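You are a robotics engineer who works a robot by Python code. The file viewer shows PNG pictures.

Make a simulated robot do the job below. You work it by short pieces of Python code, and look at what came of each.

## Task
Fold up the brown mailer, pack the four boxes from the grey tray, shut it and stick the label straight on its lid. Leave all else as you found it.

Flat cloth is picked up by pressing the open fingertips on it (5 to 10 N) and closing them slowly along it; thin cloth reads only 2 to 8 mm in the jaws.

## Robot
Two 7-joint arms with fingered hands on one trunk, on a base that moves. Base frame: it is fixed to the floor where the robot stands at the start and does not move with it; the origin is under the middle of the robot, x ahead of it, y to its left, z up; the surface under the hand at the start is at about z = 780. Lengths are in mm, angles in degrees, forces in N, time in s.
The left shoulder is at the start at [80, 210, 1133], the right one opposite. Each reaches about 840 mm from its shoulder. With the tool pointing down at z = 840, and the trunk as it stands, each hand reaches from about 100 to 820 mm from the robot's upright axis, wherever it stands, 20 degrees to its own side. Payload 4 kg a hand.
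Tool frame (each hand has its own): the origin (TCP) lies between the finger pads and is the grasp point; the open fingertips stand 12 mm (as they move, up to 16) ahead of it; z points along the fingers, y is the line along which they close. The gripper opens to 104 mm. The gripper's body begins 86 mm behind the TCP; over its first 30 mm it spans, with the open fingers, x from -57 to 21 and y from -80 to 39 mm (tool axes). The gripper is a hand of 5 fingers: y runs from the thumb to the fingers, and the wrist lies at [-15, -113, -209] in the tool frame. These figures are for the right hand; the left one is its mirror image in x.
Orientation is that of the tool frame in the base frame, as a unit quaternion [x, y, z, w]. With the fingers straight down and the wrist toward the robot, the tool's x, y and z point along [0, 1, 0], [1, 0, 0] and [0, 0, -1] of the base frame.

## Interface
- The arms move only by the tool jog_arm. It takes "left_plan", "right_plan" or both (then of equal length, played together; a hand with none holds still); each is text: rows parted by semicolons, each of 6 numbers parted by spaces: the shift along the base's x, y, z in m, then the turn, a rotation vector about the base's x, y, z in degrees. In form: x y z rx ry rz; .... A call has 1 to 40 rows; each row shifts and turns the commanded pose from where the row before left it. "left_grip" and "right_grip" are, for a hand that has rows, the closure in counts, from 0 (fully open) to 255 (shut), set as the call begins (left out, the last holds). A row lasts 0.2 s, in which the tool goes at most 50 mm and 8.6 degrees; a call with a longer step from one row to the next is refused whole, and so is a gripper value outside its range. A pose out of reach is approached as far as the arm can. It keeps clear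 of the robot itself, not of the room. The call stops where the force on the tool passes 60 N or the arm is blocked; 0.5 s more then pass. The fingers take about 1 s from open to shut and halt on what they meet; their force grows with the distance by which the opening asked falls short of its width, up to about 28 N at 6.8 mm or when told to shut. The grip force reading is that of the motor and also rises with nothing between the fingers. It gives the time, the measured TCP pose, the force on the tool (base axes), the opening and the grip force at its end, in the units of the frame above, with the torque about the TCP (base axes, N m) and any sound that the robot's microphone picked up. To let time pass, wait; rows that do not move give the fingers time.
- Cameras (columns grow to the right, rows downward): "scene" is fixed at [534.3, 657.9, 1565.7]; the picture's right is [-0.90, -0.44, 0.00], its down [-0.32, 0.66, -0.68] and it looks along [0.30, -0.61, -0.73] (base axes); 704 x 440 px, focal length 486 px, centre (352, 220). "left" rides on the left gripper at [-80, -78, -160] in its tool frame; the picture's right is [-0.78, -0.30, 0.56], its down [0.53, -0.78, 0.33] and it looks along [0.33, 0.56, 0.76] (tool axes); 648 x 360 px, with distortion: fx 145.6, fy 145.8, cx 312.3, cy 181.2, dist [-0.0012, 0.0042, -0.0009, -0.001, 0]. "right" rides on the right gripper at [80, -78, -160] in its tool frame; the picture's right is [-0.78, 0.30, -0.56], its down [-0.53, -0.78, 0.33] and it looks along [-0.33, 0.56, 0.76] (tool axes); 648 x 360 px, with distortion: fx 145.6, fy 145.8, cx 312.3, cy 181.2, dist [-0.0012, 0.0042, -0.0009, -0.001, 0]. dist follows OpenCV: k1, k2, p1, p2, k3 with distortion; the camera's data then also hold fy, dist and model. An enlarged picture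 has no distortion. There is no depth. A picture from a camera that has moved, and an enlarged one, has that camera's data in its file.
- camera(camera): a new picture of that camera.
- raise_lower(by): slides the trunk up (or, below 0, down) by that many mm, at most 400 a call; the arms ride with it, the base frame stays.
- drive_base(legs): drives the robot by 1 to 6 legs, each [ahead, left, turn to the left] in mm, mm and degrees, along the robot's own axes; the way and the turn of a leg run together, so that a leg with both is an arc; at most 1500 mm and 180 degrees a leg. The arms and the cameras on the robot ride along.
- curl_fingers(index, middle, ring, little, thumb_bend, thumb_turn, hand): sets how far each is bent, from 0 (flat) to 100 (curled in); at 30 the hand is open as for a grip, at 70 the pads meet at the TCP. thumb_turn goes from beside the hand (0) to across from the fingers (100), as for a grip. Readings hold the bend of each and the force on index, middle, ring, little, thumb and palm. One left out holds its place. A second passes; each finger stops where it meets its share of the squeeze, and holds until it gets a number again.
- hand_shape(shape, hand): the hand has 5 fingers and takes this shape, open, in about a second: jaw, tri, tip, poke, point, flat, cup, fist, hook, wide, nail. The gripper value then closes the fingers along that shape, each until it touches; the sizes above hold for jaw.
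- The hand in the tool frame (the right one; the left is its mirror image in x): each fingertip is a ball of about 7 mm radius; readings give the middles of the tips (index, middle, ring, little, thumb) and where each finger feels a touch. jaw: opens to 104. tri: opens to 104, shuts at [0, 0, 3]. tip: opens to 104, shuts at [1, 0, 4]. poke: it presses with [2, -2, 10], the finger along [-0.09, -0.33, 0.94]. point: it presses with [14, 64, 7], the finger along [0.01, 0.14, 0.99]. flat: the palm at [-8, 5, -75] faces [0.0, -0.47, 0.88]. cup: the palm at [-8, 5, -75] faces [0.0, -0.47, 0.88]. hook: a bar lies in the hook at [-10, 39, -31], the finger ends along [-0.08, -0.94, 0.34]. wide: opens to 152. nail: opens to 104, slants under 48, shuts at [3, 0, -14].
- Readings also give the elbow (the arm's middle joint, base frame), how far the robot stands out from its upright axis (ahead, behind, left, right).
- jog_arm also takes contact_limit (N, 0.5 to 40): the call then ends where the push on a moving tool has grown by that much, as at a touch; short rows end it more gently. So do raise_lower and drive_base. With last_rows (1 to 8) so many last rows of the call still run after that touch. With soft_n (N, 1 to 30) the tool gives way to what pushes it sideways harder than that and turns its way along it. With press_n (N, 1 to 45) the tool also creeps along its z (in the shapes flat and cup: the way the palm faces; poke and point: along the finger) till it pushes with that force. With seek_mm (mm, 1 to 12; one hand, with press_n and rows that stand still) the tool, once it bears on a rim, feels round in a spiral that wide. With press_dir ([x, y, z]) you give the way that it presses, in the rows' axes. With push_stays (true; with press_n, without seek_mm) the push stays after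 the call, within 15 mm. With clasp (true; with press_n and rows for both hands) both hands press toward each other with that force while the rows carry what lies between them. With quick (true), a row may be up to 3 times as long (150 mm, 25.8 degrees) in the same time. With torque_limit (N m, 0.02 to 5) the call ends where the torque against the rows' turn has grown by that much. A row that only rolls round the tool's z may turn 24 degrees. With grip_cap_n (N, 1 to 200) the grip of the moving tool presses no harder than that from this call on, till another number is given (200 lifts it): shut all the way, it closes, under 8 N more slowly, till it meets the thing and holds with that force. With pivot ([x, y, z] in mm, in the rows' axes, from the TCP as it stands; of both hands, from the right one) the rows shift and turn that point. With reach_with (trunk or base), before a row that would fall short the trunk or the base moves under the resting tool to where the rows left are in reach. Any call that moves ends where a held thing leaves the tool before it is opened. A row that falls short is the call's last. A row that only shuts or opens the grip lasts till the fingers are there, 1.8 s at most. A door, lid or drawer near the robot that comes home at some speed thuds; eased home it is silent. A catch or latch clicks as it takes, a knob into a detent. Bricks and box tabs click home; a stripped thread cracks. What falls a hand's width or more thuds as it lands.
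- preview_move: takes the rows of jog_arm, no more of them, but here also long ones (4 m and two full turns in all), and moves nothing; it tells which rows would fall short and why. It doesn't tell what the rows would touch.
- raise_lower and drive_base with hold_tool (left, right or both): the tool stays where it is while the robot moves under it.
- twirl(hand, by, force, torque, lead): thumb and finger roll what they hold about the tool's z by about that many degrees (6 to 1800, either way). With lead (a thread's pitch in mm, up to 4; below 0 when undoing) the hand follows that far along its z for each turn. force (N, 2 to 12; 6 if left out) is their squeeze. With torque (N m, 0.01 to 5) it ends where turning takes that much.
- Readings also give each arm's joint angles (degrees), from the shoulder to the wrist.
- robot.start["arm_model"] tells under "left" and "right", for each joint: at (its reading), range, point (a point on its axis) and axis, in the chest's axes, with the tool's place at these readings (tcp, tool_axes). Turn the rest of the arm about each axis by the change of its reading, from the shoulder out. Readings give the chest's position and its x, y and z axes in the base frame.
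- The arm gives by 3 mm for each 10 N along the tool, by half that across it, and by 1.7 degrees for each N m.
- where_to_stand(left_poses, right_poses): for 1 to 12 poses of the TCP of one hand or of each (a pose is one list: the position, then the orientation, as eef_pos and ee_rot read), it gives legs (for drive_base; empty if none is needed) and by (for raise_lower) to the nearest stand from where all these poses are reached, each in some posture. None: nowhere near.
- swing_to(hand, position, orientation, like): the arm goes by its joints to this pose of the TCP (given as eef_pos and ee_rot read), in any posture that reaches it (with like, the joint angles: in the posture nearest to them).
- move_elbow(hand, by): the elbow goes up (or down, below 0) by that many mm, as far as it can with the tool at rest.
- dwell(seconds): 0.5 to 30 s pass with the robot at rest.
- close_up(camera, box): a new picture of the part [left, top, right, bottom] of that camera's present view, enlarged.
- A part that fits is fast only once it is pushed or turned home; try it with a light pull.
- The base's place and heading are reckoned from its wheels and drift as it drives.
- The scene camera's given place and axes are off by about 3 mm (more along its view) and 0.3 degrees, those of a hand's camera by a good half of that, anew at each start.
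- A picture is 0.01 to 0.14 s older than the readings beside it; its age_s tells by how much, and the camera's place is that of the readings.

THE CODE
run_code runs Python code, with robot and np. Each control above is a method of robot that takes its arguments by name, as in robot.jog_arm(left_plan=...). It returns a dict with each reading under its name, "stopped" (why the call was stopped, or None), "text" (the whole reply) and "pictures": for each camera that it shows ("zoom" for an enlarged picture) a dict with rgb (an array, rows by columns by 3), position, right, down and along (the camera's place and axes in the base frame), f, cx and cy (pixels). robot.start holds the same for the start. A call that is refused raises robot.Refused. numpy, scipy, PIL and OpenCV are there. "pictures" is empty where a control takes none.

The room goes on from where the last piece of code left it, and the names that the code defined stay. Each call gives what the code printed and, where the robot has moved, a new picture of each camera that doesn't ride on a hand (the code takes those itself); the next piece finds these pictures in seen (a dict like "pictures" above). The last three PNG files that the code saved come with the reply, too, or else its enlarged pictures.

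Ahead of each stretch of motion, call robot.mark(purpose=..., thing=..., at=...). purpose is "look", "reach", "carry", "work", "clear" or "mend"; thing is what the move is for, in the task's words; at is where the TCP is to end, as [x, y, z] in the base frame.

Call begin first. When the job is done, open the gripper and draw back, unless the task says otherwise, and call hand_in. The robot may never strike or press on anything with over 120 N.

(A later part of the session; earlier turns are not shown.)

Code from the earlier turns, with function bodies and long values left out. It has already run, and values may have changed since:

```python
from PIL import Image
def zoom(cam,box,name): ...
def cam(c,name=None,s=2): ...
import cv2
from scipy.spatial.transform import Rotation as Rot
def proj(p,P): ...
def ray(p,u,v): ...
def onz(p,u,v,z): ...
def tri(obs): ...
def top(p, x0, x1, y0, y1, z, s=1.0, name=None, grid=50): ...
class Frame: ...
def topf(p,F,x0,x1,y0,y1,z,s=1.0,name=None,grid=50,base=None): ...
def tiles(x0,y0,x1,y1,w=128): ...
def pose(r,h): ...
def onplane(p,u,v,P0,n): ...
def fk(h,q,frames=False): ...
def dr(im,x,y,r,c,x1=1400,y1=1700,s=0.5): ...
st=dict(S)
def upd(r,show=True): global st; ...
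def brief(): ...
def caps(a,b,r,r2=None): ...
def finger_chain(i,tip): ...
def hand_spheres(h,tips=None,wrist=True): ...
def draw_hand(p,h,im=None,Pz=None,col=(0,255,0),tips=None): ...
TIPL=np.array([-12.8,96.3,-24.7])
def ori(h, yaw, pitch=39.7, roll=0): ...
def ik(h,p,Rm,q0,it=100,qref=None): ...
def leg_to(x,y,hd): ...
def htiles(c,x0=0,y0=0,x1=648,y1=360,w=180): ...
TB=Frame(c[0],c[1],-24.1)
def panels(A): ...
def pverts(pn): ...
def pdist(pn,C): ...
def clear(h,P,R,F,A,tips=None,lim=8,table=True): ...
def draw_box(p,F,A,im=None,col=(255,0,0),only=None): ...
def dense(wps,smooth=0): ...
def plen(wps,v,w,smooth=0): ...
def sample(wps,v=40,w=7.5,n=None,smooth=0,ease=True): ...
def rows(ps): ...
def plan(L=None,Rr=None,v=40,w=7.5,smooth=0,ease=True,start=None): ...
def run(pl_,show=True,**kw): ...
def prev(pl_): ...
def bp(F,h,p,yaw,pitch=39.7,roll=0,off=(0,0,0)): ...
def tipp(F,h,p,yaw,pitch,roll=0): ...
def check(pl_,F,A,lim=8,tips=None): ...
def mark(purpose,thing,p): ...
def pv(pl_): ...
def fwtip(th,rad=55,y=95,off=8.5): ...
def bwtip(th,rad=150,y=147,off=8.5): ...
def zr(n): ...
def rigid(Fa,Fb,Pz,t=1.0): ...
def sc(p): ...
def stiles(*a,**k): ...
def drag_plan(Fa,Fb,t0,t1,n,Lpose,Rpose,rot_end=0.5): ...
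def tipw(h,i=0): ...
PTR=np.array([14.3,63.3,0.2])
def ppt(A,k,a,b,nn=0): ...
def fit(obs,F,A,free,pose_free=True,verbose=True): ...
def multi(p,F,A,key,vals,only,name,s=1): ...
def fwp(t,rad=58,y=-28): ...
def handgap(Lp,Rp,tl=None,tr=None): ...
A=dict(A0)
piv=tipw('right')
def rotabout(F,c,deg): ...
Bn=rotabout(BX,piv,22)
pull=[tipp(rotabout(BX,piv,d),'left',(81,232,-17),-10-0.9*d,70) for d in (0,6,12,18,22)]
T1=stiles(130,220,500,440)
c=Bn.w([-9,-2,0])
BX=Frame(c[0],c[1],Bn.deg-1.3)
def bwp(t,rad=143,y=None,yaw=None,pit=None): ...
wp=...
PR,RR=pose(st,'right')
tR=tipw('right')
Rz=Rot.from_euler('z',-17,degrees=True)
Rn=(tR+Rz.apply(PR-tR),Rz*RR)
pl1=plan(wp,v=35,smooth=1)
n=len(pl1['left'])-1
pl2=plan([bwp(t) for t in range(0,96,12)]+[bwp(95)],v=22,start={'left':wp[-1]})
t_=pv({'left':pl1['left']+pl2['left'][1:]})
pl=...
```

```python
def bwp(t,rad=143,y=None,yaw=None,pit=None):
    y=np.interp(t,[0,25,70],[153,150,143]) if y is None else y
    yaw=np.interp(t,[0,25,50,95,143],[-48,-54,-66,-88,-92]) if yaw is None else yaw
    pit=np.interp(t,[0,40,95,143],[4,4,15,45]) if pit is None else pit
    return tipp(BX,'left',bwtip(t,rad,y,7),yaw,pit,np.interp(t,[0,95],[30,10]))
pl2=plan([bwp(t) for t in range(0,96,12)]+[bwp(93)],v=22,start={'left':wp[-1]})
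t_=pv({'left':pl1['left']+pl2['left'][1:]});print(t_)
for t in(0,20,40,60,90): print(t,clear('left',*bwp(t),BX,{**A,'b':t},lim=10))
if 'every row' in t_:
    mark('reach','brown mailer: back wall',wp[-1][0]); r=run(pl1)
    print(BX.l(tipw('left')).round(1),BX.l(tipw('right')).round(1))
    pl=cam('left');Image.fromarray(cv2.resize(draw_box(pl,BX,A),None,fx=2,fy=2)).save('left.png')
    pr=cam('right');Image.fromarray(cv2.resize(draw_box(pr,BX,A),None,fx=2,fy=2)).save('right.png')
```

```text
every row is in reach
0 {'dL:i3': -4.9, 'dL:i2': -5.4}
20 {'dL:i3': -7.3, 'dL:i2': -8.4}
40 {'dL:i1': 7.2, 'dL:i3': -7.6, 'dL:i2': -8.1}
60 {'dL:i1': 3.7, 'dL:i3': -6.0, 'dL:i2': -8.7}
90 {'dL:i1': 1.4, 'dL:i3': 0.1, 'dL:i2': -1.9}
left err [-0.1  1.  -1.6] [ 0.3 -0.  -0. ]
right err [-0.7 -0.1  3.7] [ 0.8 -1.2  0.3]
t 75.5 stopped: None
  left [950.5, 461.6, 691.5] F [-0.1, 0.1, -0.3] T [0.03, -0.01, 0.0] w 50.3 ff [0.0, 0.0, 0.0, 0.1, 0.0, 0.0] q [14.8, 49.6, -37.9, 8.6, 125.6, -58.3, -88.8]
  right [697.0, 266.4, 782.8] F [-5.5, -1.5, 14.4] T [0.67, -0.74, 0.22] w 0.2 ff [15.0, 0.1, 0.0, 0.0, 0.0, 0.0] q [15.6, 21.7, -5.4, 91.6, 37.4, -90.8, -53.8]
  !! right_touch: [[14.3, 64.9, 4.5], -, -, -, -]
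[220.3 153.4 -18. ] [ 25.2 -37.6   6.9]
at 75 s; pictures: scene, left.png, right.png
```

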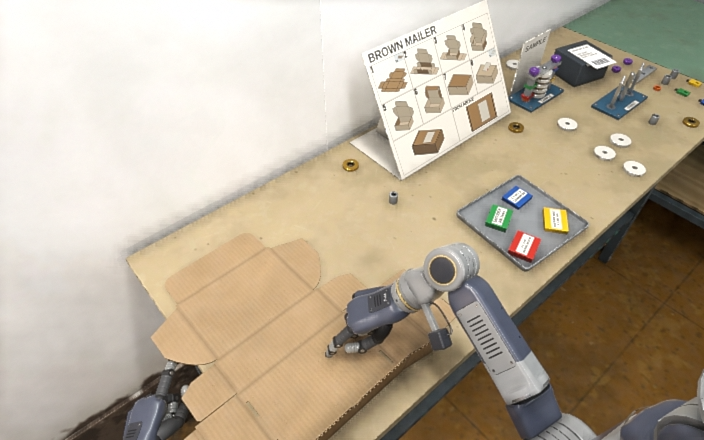

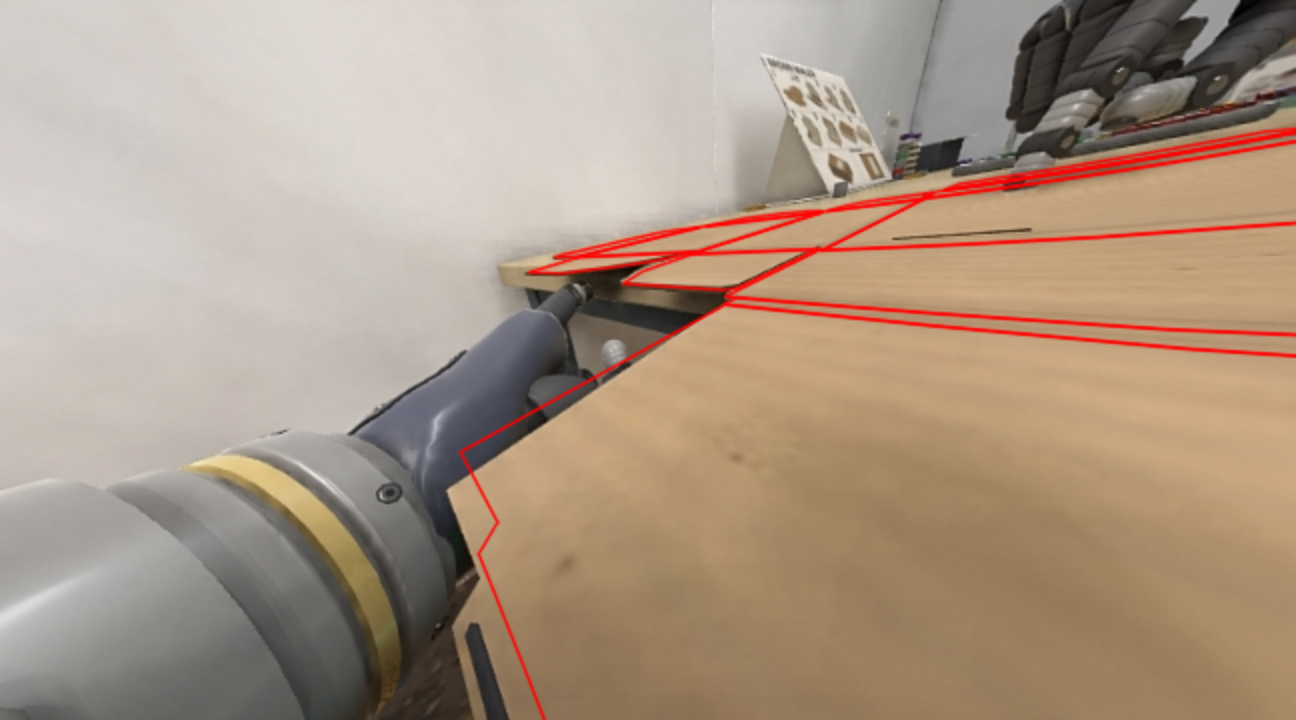

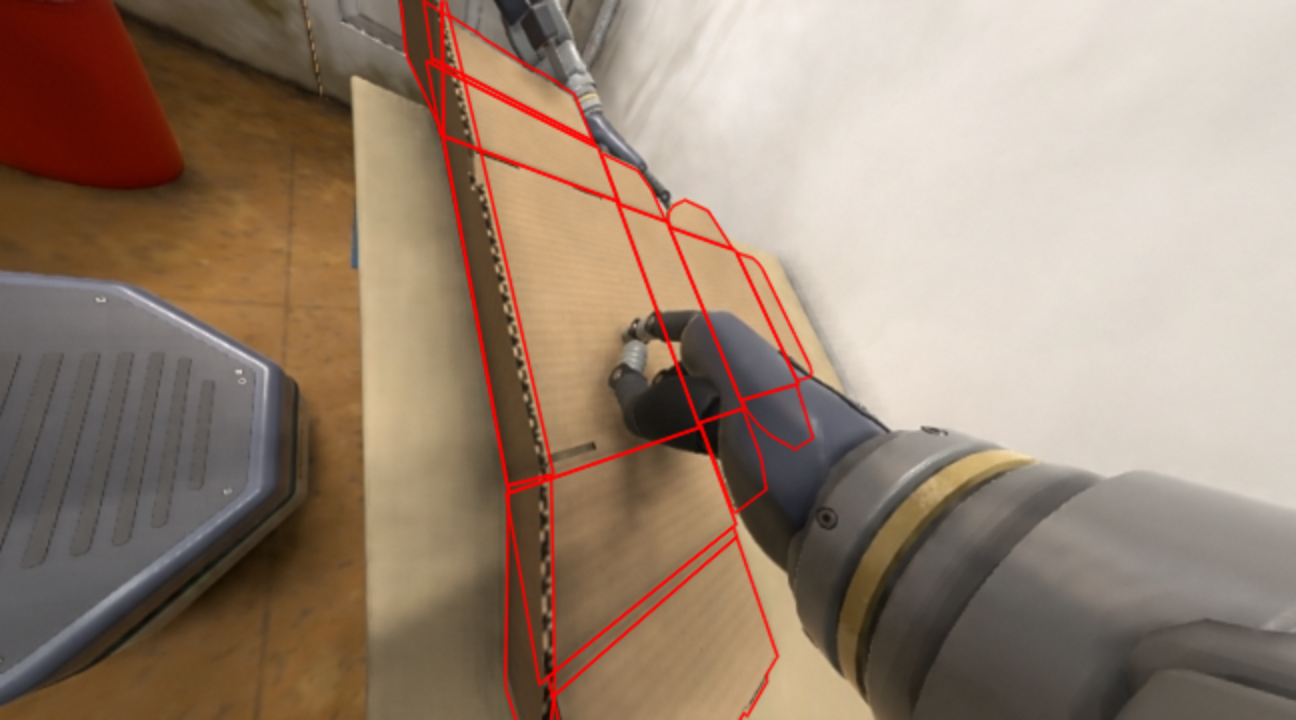

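```python
pl2=plan([bwp(t) for t in (0,12,24,36,48)],v=20); n=len(pl2['left'])-1
PR,RR=pose(st,'right'); pl2['right']=[(PR,RR)]+[(PR-[0,0,3],RR)]*n
mark('work','brown mailer: back wall',bwp(48)[0]); r=run(pl2)
print(BX.l(tipw('left')).round(1),BX.l(tipw('right')).round(1))
def views(F,A,cams=('left','right'),box=None):
    out={}
    for c in cams:
        if c=='scene': p=sc(zoom('scene',box or [170,200,500,440],'scene.png'))
        else: p=cam(c)
        Image.fromarray(cv2.resize(draw_box(p,F,A),None,fx=2,fy=2,interpolation=cv2.INTER_CUBIC)).save(c+'.png'); out[c]=p
    return out
V=views(BX,{**A,'b':45},('left','scene'))
```

```text
left err [ 1.1 -0.5  0.7] [ 0.1 -0.  -0.1]
right err [2.1 0.4 2.8] [-0.1 -0.7 -0.3]
t 77.6 stopped: None
  left [940.5, 485.3, 809.3] F [1.7, 0.5, -1.6] T [0.04, 0.14, 0.13] w 52.0 ff [2.5, 0.0, 0.0, 0.0, 0.1, 0.0] q [28.5, 54.6, -50.2, 34.3, 114.0, -68.7, -74.0]
  right [699.1, 266.8, 782.6] F [-5.2, -2.0, 19.8] T [0.87, -1.01, 0.23] w 0.2 ff [19.3, 0.1, 0.1, 0.0, 0.0, 0.0] q [15.6, 21.3, -5.4, 91.8, 37.5, -90.3, -54.0]
  !! left_touch: [[-18.2, 100.6, -29.8], -, -, -, -]
  !! right_touch: [[15.7, 67.2, 4.3], -, -, -, -]
[180.  146.6 106. ] [ 27.3 -36.6   7.2]
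at 78 s; pictures: scene, left.png, scene.png
```

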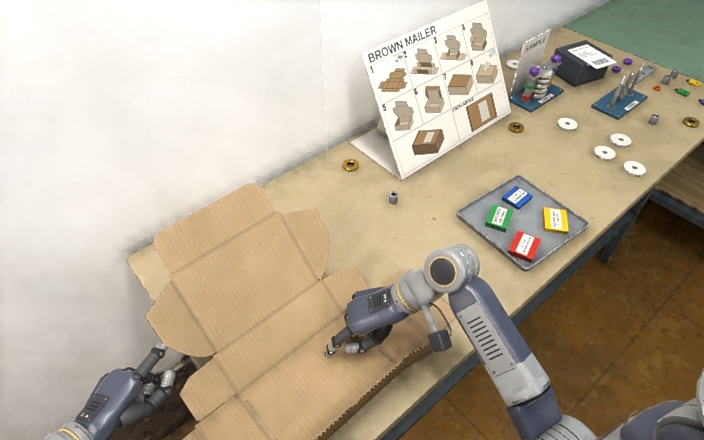

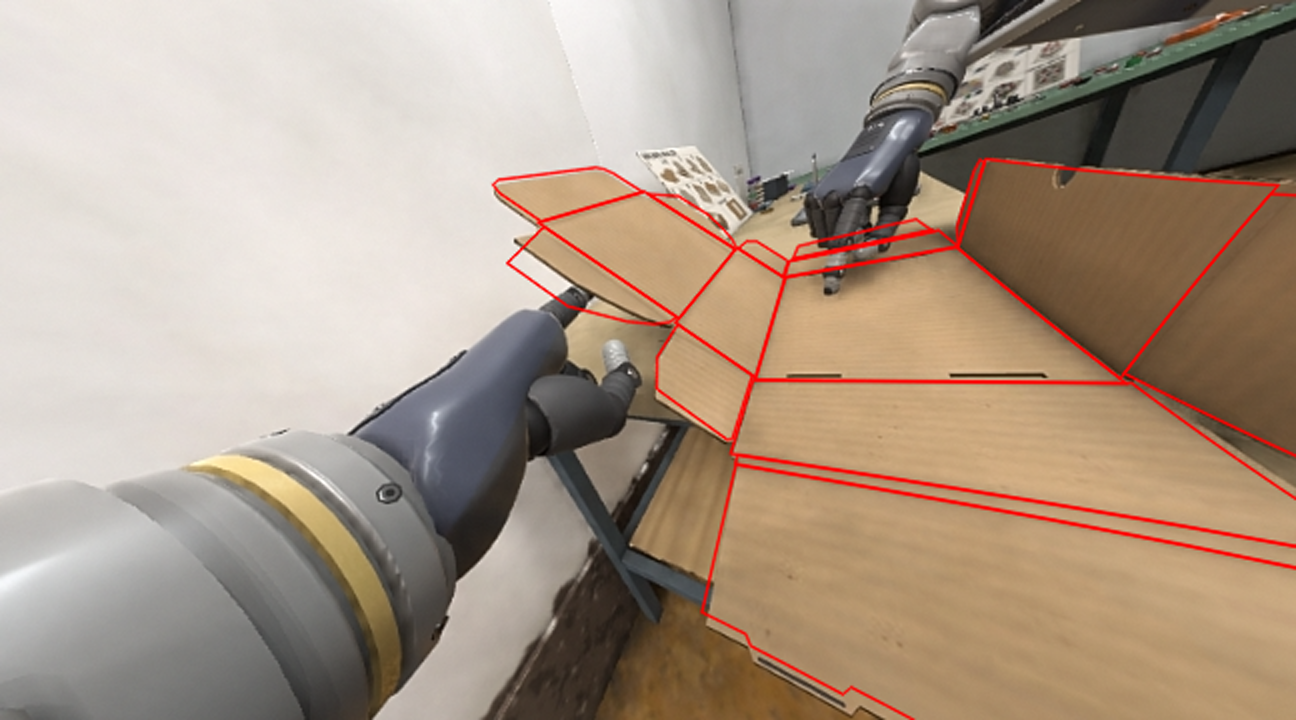

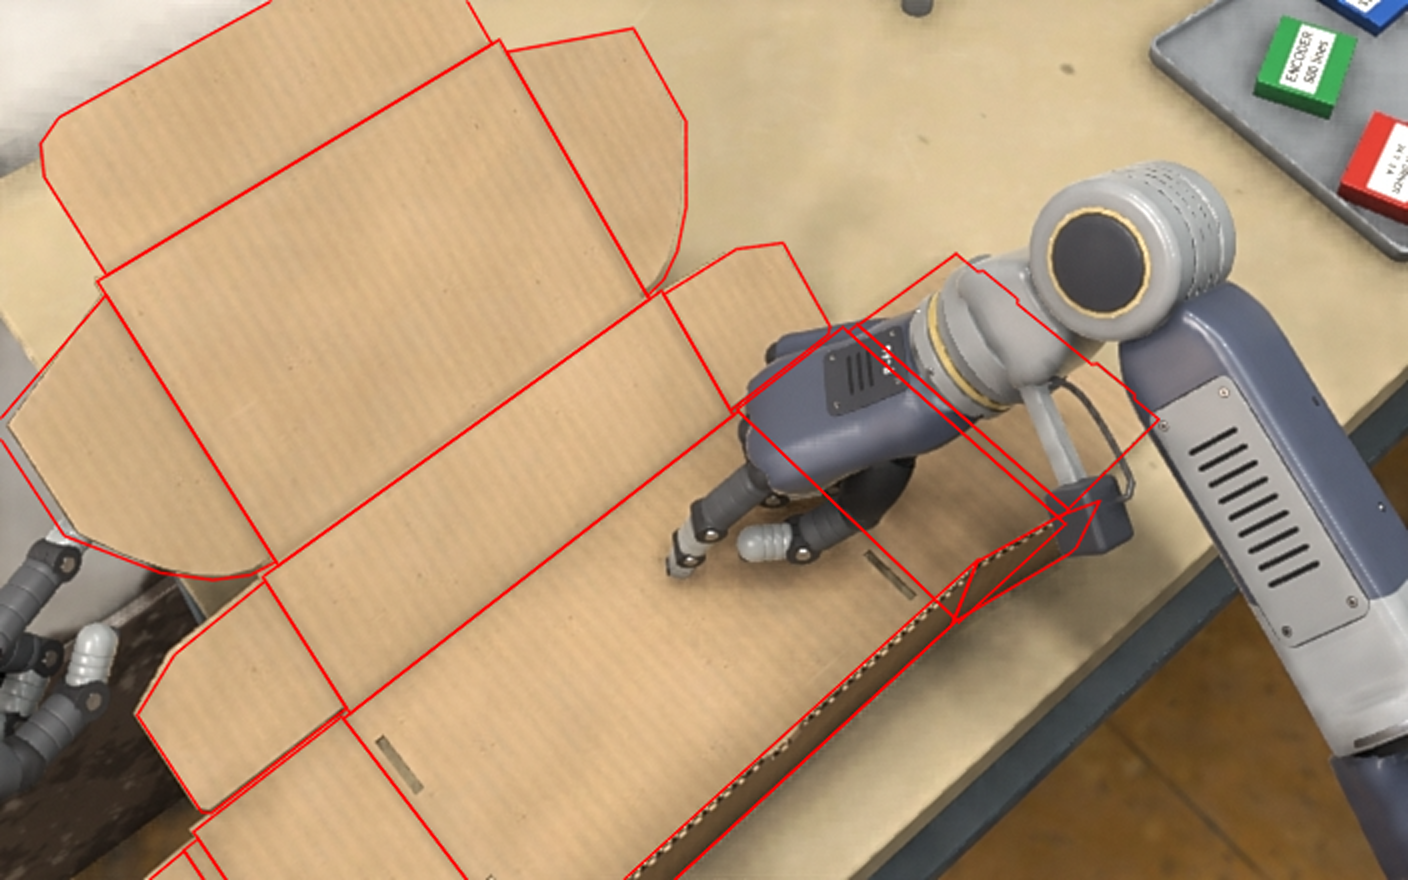

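```python
def bwp(t,rad=143,y=None,yaw=None,pit=None):
    y=np.interp(t,[0,48,75],[153,146,128]) if y is None else y
    yaw=np.interp(t,[0,25,50,95,143],[-48,-54,-66,-85,-92]) if yaw is None else yaw
    pit=np.interp(t,[0,40,95,143],[4,4,15,45]) if pit is None else pit
    return tipp(BX,'left',bwtip(t,rad,y,7),yaw,pit,np.interp(t,[0,95],[30,10]))
pl2=plan([bwp(t) for t in (60,72,84,97)],v=20); t_=pv(pl2); print(t_)
if 'every row' in t_:
    mark('work','brown mailer: back wall',bwp(97)[0]); r=run(pl2)
    print(BX.l(tipw('left')).round(1),BX.l(tipw('right')).round(1))
    V=views(BX,{**A,'b':95,'dL':15},('left','scene'))
```

```text
every row is in reach
left err [-0.9 -1.  -0.8] [-0.3  0.3  0.1]
t 79.3 stopped: None
  left [869.5, 520.7, 861.0] F [1.8, 0.2, 0.9] T [-0.03, 0.15, 0.08] w 56.5 ff [1.6, 0.0, 0.0, 0.1, 0.0, 0.0] q [37.8, 59.6, -60.5, 55.4, 108.8, -81.6, -70.2]
  right [699.4, 267.0, 783.0] F [-4.3, -1.1, 19.4] T [0.88, -0.99, 0.16] w 0.2 ff [19.5, 0.0, 0.0, 0.0, 0.0, 0.1] q [15.6, 21.5, -5.4, 92.0, 37.5, -90.4, -53.7]
  !! left_touch: [[-14.4, 101.9, -31.2], -, -, -, -]
  !! right_touch: [[15.7, 65.5, 5.1], -, -, -, -]
[ 72.8 126.3 153.2] [ 26.5 -36.9   8. ]
at 81 s; pictures: scene, left.png, scene.png
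```

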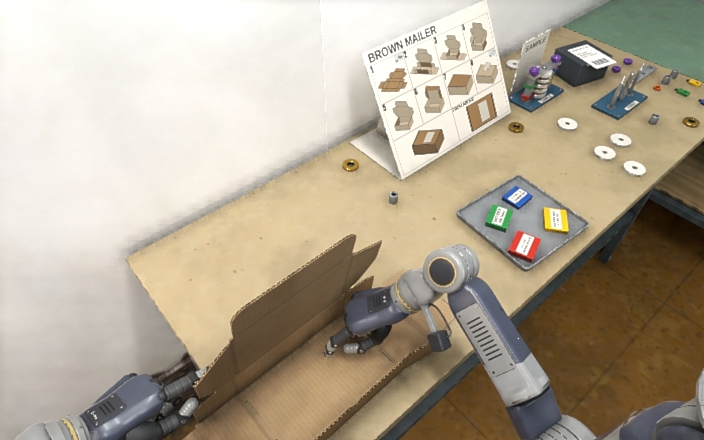

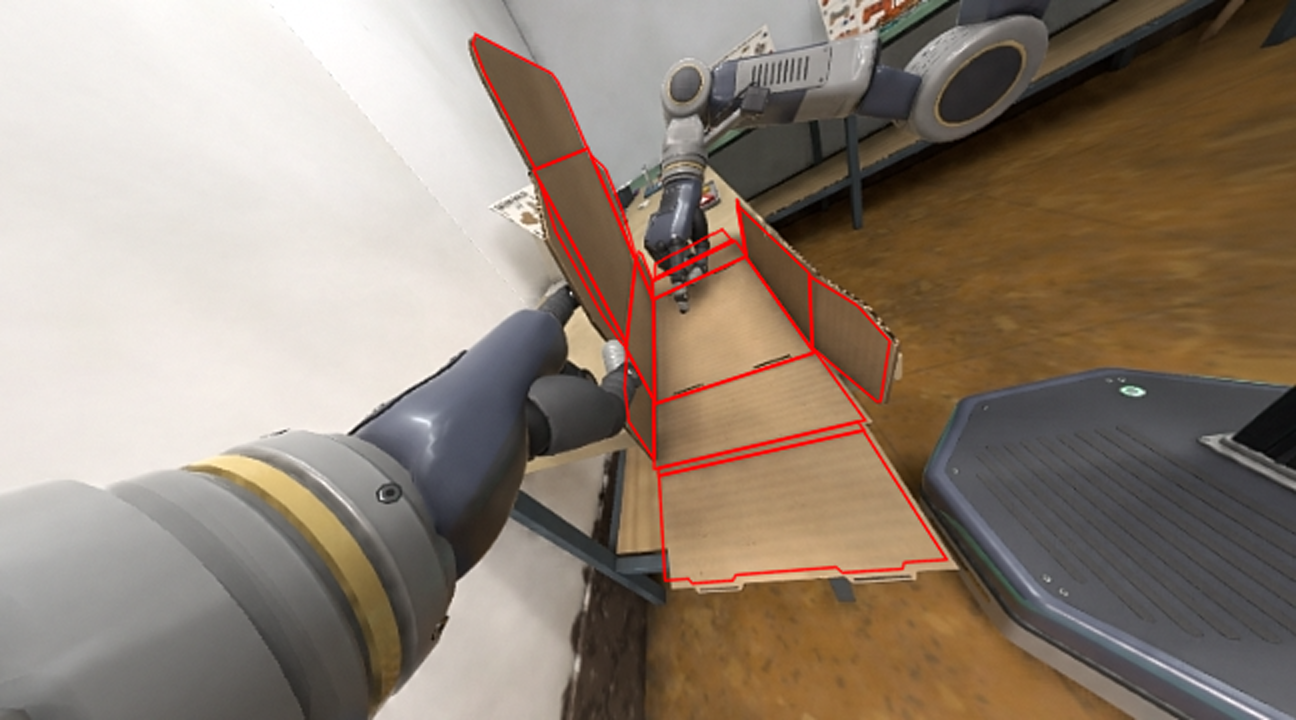

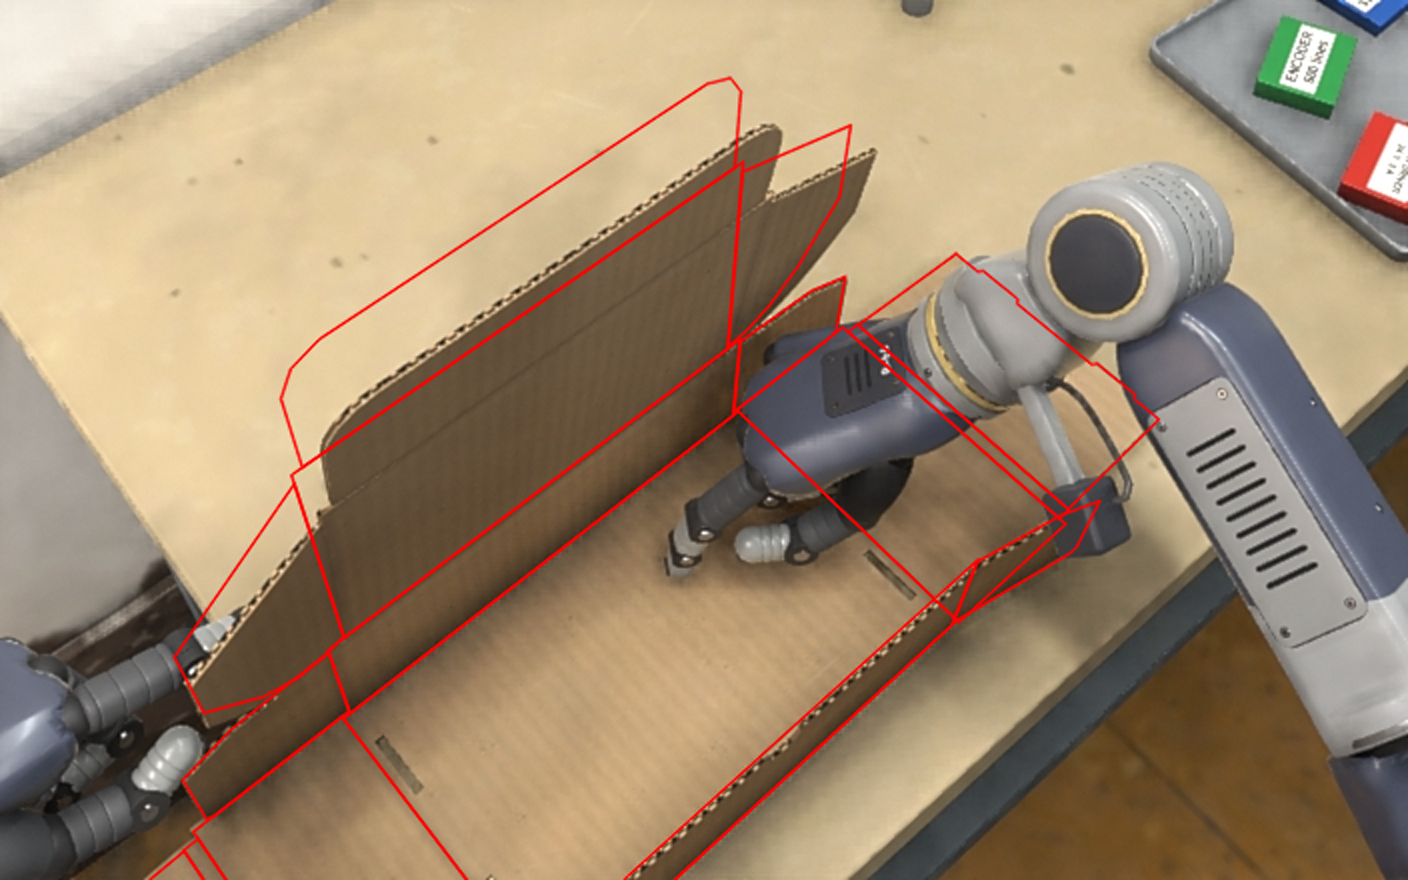

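```python
Rh=bp(BX,'right',(-12,-186,7),80,37,0,PTR)
for t in(110,125,143): print(t,clear('right',*Rh,BX,{**A,'b':t,'beR':-15*(t>140),'lid':5},lim=15))
Lback=sample([pose(st,'left')]+[bwp(t,y=y) for t,y in ((80,130),(60,136),(45,140),(34,142))],v=30)
PR,RR=pose(st,'right')
Rhop=sample([(PR,RR),(PR+[0,0,26],RR),(Rh[0]+[0,0,28],Rh[1]),(Rh[0]+[0,0,18],Rh[1])],v=35,smooth=1)
k=len(Lback)-2
pl1={'left':Lback+[Lback[-1]]*(len(Rhop)-2),'right':[Rhop[0]]*k+Rhop}
print(len(pl1['left']),len(pl1['right']),pv(pl1)); check({'right':Rhop},BX,{**A,'b':50},lim=5)
def bw2(t,rad,y): return tipp(BX,'left',bwtip(t,rad,y,7),np.interp(t,[34,50,95,135],[-58,-64,-85,-88]),np.interp(t,[34,95,135],[4,18,52]),np.interp(t,[34,95,135],[23,8,-10]))
S2=[(45,146,138),(60,160,132),(75,178,124),(90,190,118),(105,190,116),(120,180,112),(130,150,102),(134,110,95),(135,64,90)]
pl2=plan([bw2(*s) for s in S2],v=25,start={'left':Lback[-1]})
print(len(pl2['left']),pv({'left':Lback+pl2['left'][1:]}))
for s in S2: print(s,clear('left',*bw2(*s),BX,{**A,'b':s[0],'dL':10},lim=6))
```

```text
110 {'sR:i3': -1.5, 'sR:i2': 14.0, 'rimR:i3': 2.1, 'rimR:i2': 14.5, 'inR:i3': 8.1, 'table:i3': 0.5}
125 {'sR:i3': -1.5, 'sR:i2': 14.0, 'rimR:i3': 2.1, 'rimR:i2': 14.5, 'inR:i3': 8.1, 'table:i3': 0.5}
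143 {'sR:i3': -1.5, 'sR:i2': 14.0, 'rimR:i3': 2.1, 'rimR:i2': 14.5, 'inR:i3': 8.1, 'table:i3': 0.5}
13 13 every row is in reach
right 0 {'base:i3': -1.0, 'table:i3': 1.0}
17 every row is in reach
(45, 146, 138) {'dL:i1': -2.7, 'dL:i3': -2.8, 'dL:i2': -8.3}
(60, 160, 132) {'dL:i1': -9.3, 'dL:i3': -0.4, 'dL:i2': -8.8}
(75, 178, 124) {'dL:i1': -4.8, 'dL:i3': 2.9, 'dL:i2': -2.8, 'dL:t3': -2.5}
(90, 190, 118) {'dL:t3': -4.0}
(105, 190, 116) {'dL:t3': -0.7}
(120, 180, 112) {}
(130, 150, 102) {}
(134, 110, 95) {}
(135, 64, 90) {}
at 81 s; pictures: scene
```

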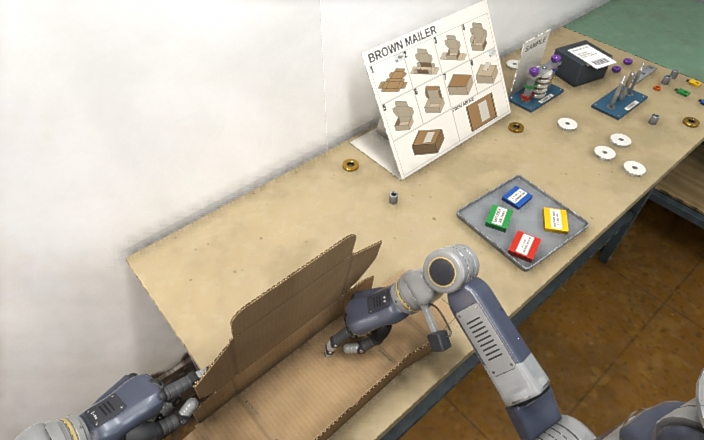

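```python
mark('reach','brown mailer',Rh[0]); r=run(pl1)
r=upd(robot.jog_arm(right_plan=zr(4),press_n=24,press_dir=[0,0,-1]))
print(BX.l(tipw('left')).round(1),BX.l(tipw('right')).round(1),st['left_fingertips'][0])
V=views(BX,{**A,'b':40,'dL':10},('left','scene'))
```

```text
left err [ 0.4 -0.8 -1.7] [ 0.4 -0.1 -0.2]
right err [ -2.6  -0.7 -11.9] [-2.4  1.7 -0.1]
t 84.5 stopped: None
  left [946.9, 467.3, 778.6] F [0.0, -0.2, -0.6] T [0.0, 0.01, 0.0] w 50.0 ff [0.2, 0.0, 0.0, 0.0, 0.0, 0.1] q [26.4, 51.2, -49.3, 32.3, 116.7, -61.6, -74.8]
  right [630.7, 124.4, 790.3] F [0.4, 0.4, 0.2] T [0.01, -0.04, -0.01] w 96.1 ff [0.1, 0.0, 0.1, 0.0, 0.1, 0.0] q [33.1, 42.8, -6.6, 63.5, 43.1, -113.5, -94.6]
  !! left_touch: [[-18.2, 73.0, -53.2], -, -, -, -]
t 85.8 stopped: None
  left [946.2, 467.4, 780.5] F [-0.2, 0.1, -0.2] T [-0.02, -0.03, -0.01] w 50.3 ff [0.1, 0.1, 0.1, 0.0, 0.0, 0.1] q [26.2, 51.3, -49.2, 31.9, 116.8, -61.7, -75.0]
  right [631.1, 122.5, 783.0] F [-3.4, -6.3, 18.0] T [1.26, -0.44, 0.05] w 0.3 ff [18.9, 0.1, 0.0, 0.1, 0.0, 0.0] q [33.5, 43.0, -5.9, 60.6, 44.2, -112.5, -96.5]
  !! right_touch: [[16.6, 69.8, 3.2], -, -, -, -]
[200.5 141.6  74.5] [ -12.1 -187.9    6.6] [-10.9, 96.3, -24.9]
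at 86 s; pictures: scene, left.png, scene.png
```

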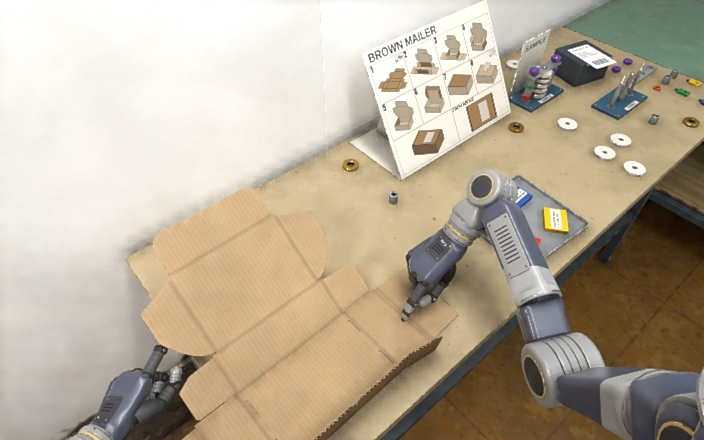

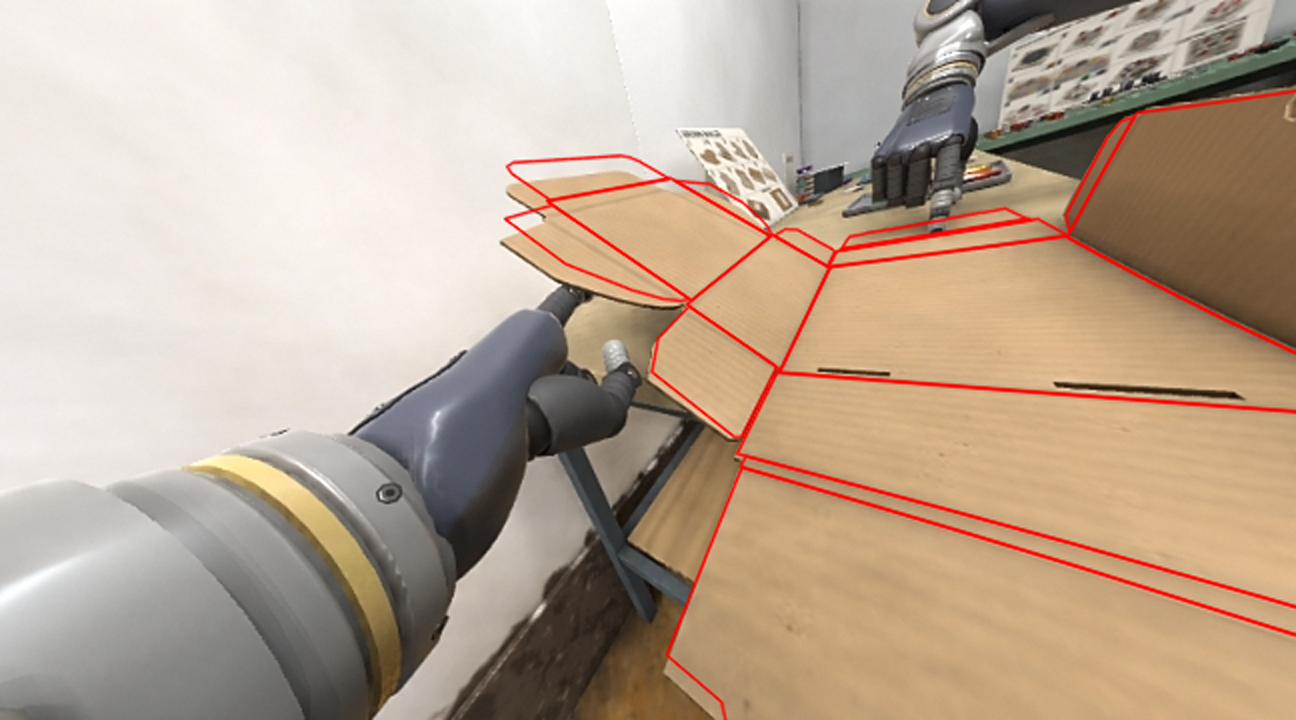

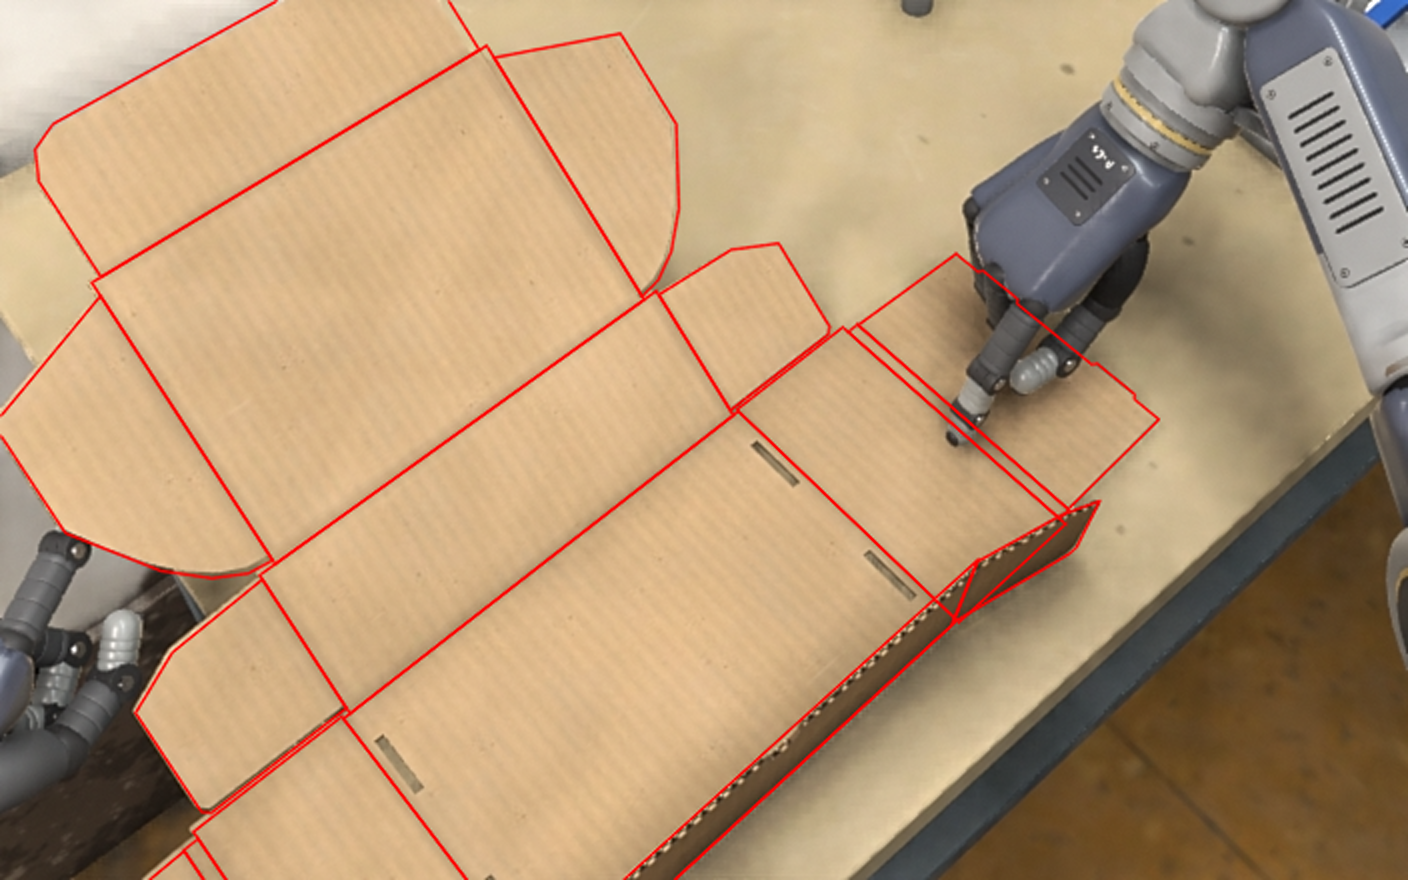

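```python
def bw2(t,rad,y): return tipp(BX,'left',bwtip(t,rad,y,7),np.interp(t,[34,50,95,135],[-58,-64,-86,-88]),np.interp(t,[34,95,135],[4,18,52]),np.interp(t,[34,80,135],[23,3,-10]))
S2=[(45,146,138),(60,160,133),(75,178,126),(90,188,120),(105,188,118),(120,182,114)]
pl2=plan([bw2(*s) for s in S2],v=24); n=len(pl2['left'])-1
PR,RR=pose(st,'right'); pl2['right']=[(PR,RR)]+[(PR-[0,0,3.5],RR)]*n
t_=pv(pl2); print(t_)
if 'every row' in t_:
    mark('work','brown mailer: back wall',pl2['left'][-1][0]); r=run(pl2)
    print(BX.l(tipw('left')).round(1),BX.l(tipw('right')).round(1))
    V=views(BX,{**A,'b':118,'dL':10},('left','scene'))
```

```text
every row is in reach
left err [-1.1  2.7  1.2] [-0.3  0.1  0.1]
right err [1.5 2.2 3.4] [ 0.7 -0.2  0.2]
t 88.5 stopped: None
  left [825.0, 546.5, 919.4] F [0.9, -0.4, -0.1] T [-0.03, 0.03, 0.06] w 43.0 ff [0.9, 0.1, 0.1, 0.0, 0.0, 0.1] q [43.7, 70.8, -68.2, 83.2, 96.2, -83.1, -56.8]
  right [632.6, 124.7, 782.9] F [0.1, 0.3, 23.3] T [1.52, -0.5, 0.1] w 0.3 ff [22.8, 0.1, 0.0, 0.0, 0.1, 0.0] q [33.4, 43.0, -5.7, 59.9, 44.7, -112.4, -96.8]
  !! left_touch: [[-14.9, 91.5, -12.6], -, -, -, -]
  !! right_touch: [[16.0, 68.3, 4.3], -, -, -, -]
[ -5.8 125.1 154.9] [ -11.8 -185.3    7.3]
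at 89 s; pictures: scene, left.png, scene.png
```

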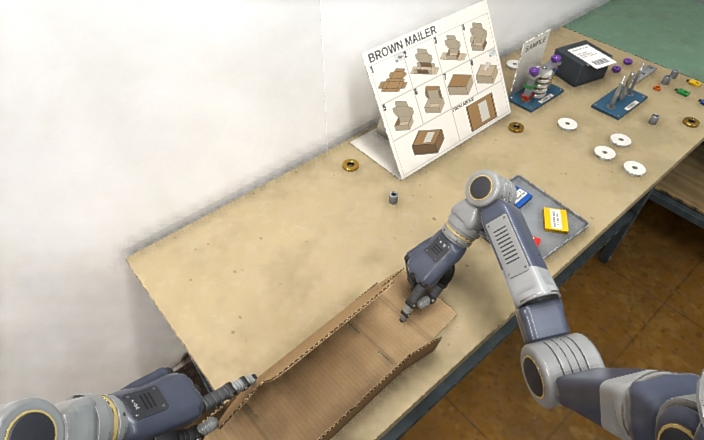

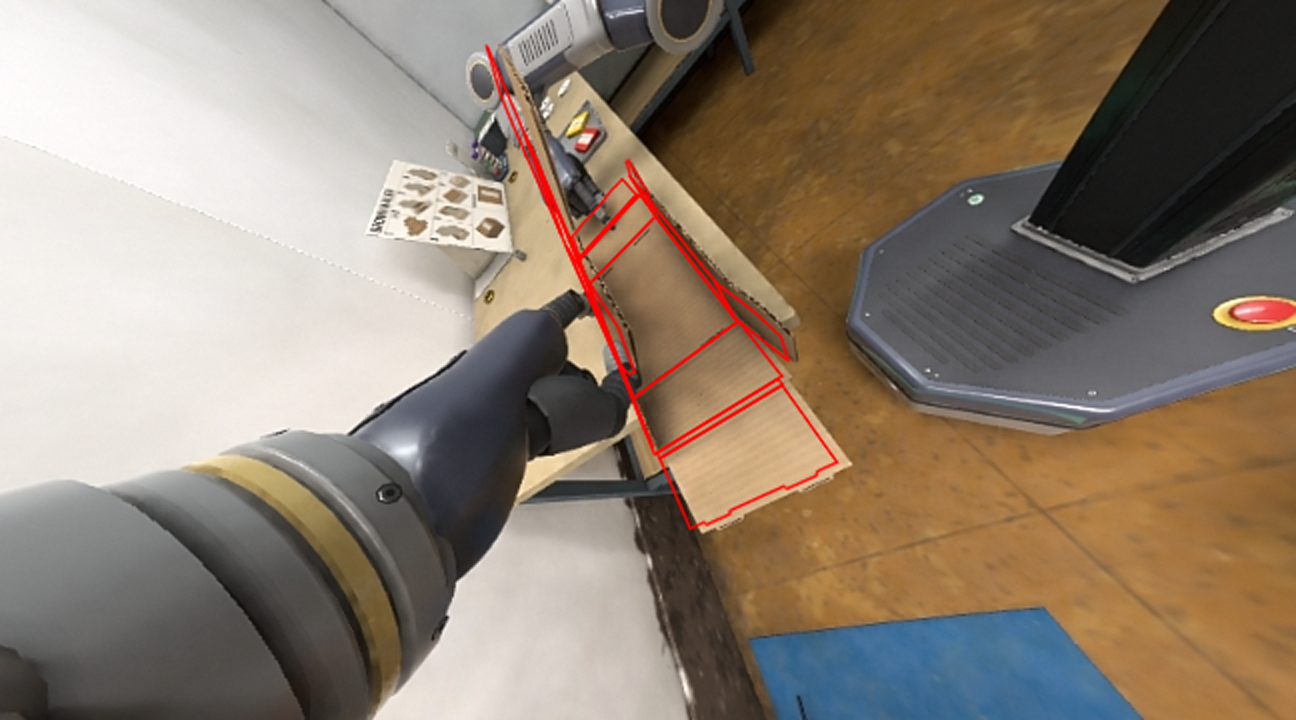

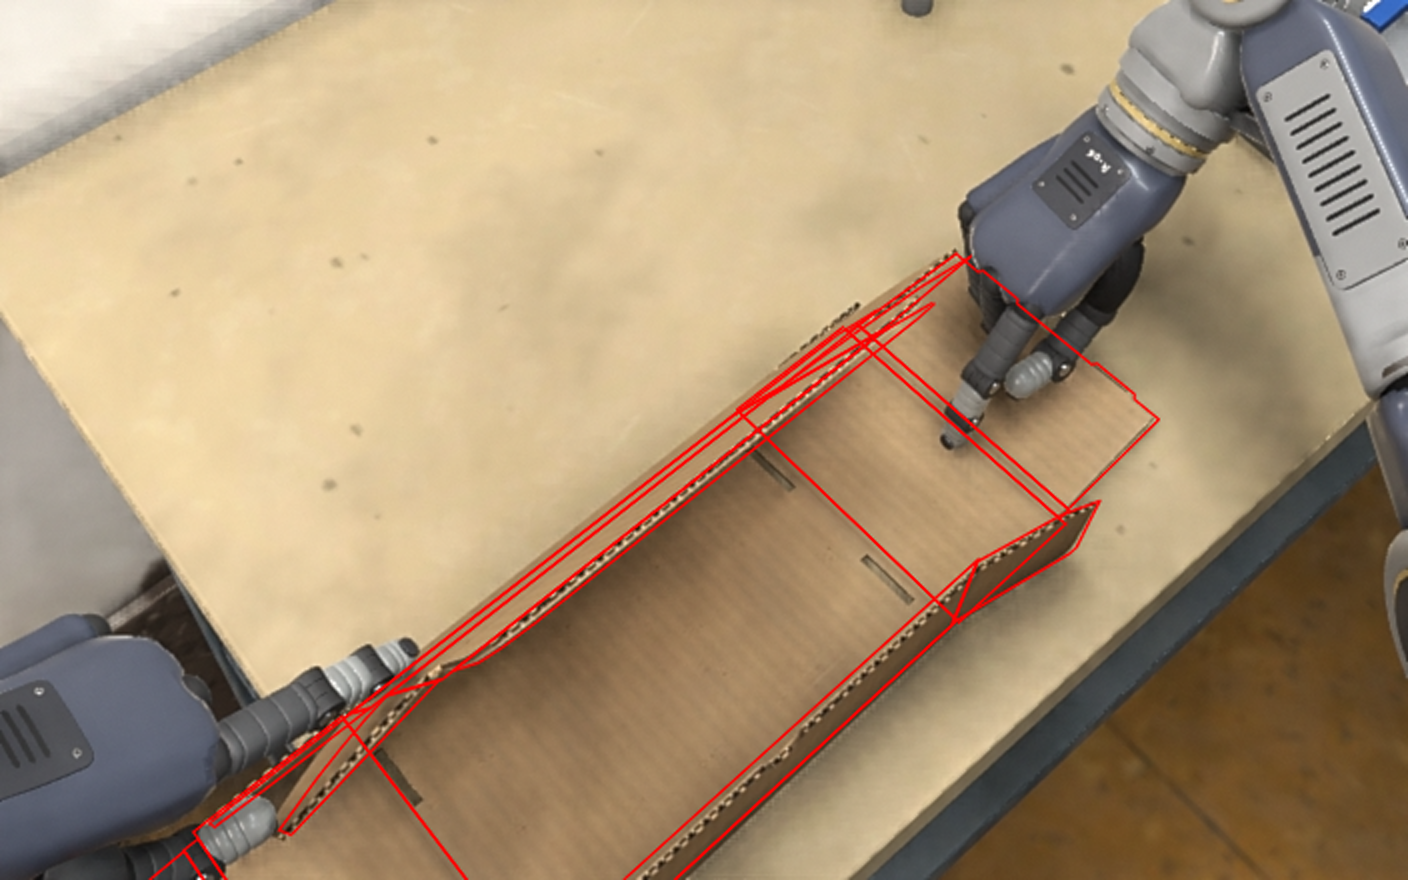

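```python
c=BX.w([-1,2.5,0]); BX=Frame(c[0],c[1],BX.deg)
S2=[(130,155,104),(135,110,94),(135,66,88)]
wp=[bw2(*s) for s in S2]
pl2=plan(wp,v=20); t_=pv(pl2); print(t_)
tl=[list(TIPL)]+st['left_fingertips'][1:]
for s in S2: print(s,clear('left',*bw2(*s),BX,{**A,'b':s[0],'dL':10,'beL':-10},tips=tl,lim=6))
if 'every row' in t_:
    mark('work','brown mailer: back wall',wp[-1][0]-[0,0,20]); r=run(pl2)
    print(BX.l(tipw('left')).round(1),BX.l(tipw('right')).round(1))
    V=views(BX,{**A,'b':135,'dL':10},('left','scene'))
```

```text
every row is in reach
(130, 155, 104) {'lid:i3': -1.0, 'dL:i3': -0.2}
(135, 110, 94) {'lid:i3': -1.0}
(135, 66, 88) {'b:i3': -1.0, 'beL:t3': 4.1, 'lid:i3': 3.6}
left err [-2.3 -4.2  3.1] [-1.1  0.7 -0.3]
t 90.8 stopped: None
  left [860.0, 501.0, 834.2] F [-3.2, 0.8, 8.1] T [-0.64, 0.55, -0.3] w 49.1 ff [7.9, 0.0, 0.1, 0.0, 0.0, 0.1] q [29.3, 70.6, -75.8, 67.5, 86.3, -77.4, -62.8]
  right [634.2, 126.1, 783.7] F [1.6, 3.9, 22.7] T [1.57, -0.54, -0.07] w 0.3 ff [23.4, 0.0, 0.1, 0.1, 0.0, 0.0] q [33.3, 43.0, -5.6, 60.2, 44.9, -112.3, -96.5]
  !! left_touch: [[-26.0, 101.9, -23.2], -, -, -, -]
  !! right_touch: [[15.5, 66.9, 3.9], -, -, -, -]
[25.5 85.9 57. ] [  -9.8 -186.8    7.2]
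at 91 s; pictures: scene, left.png, scene.png
```

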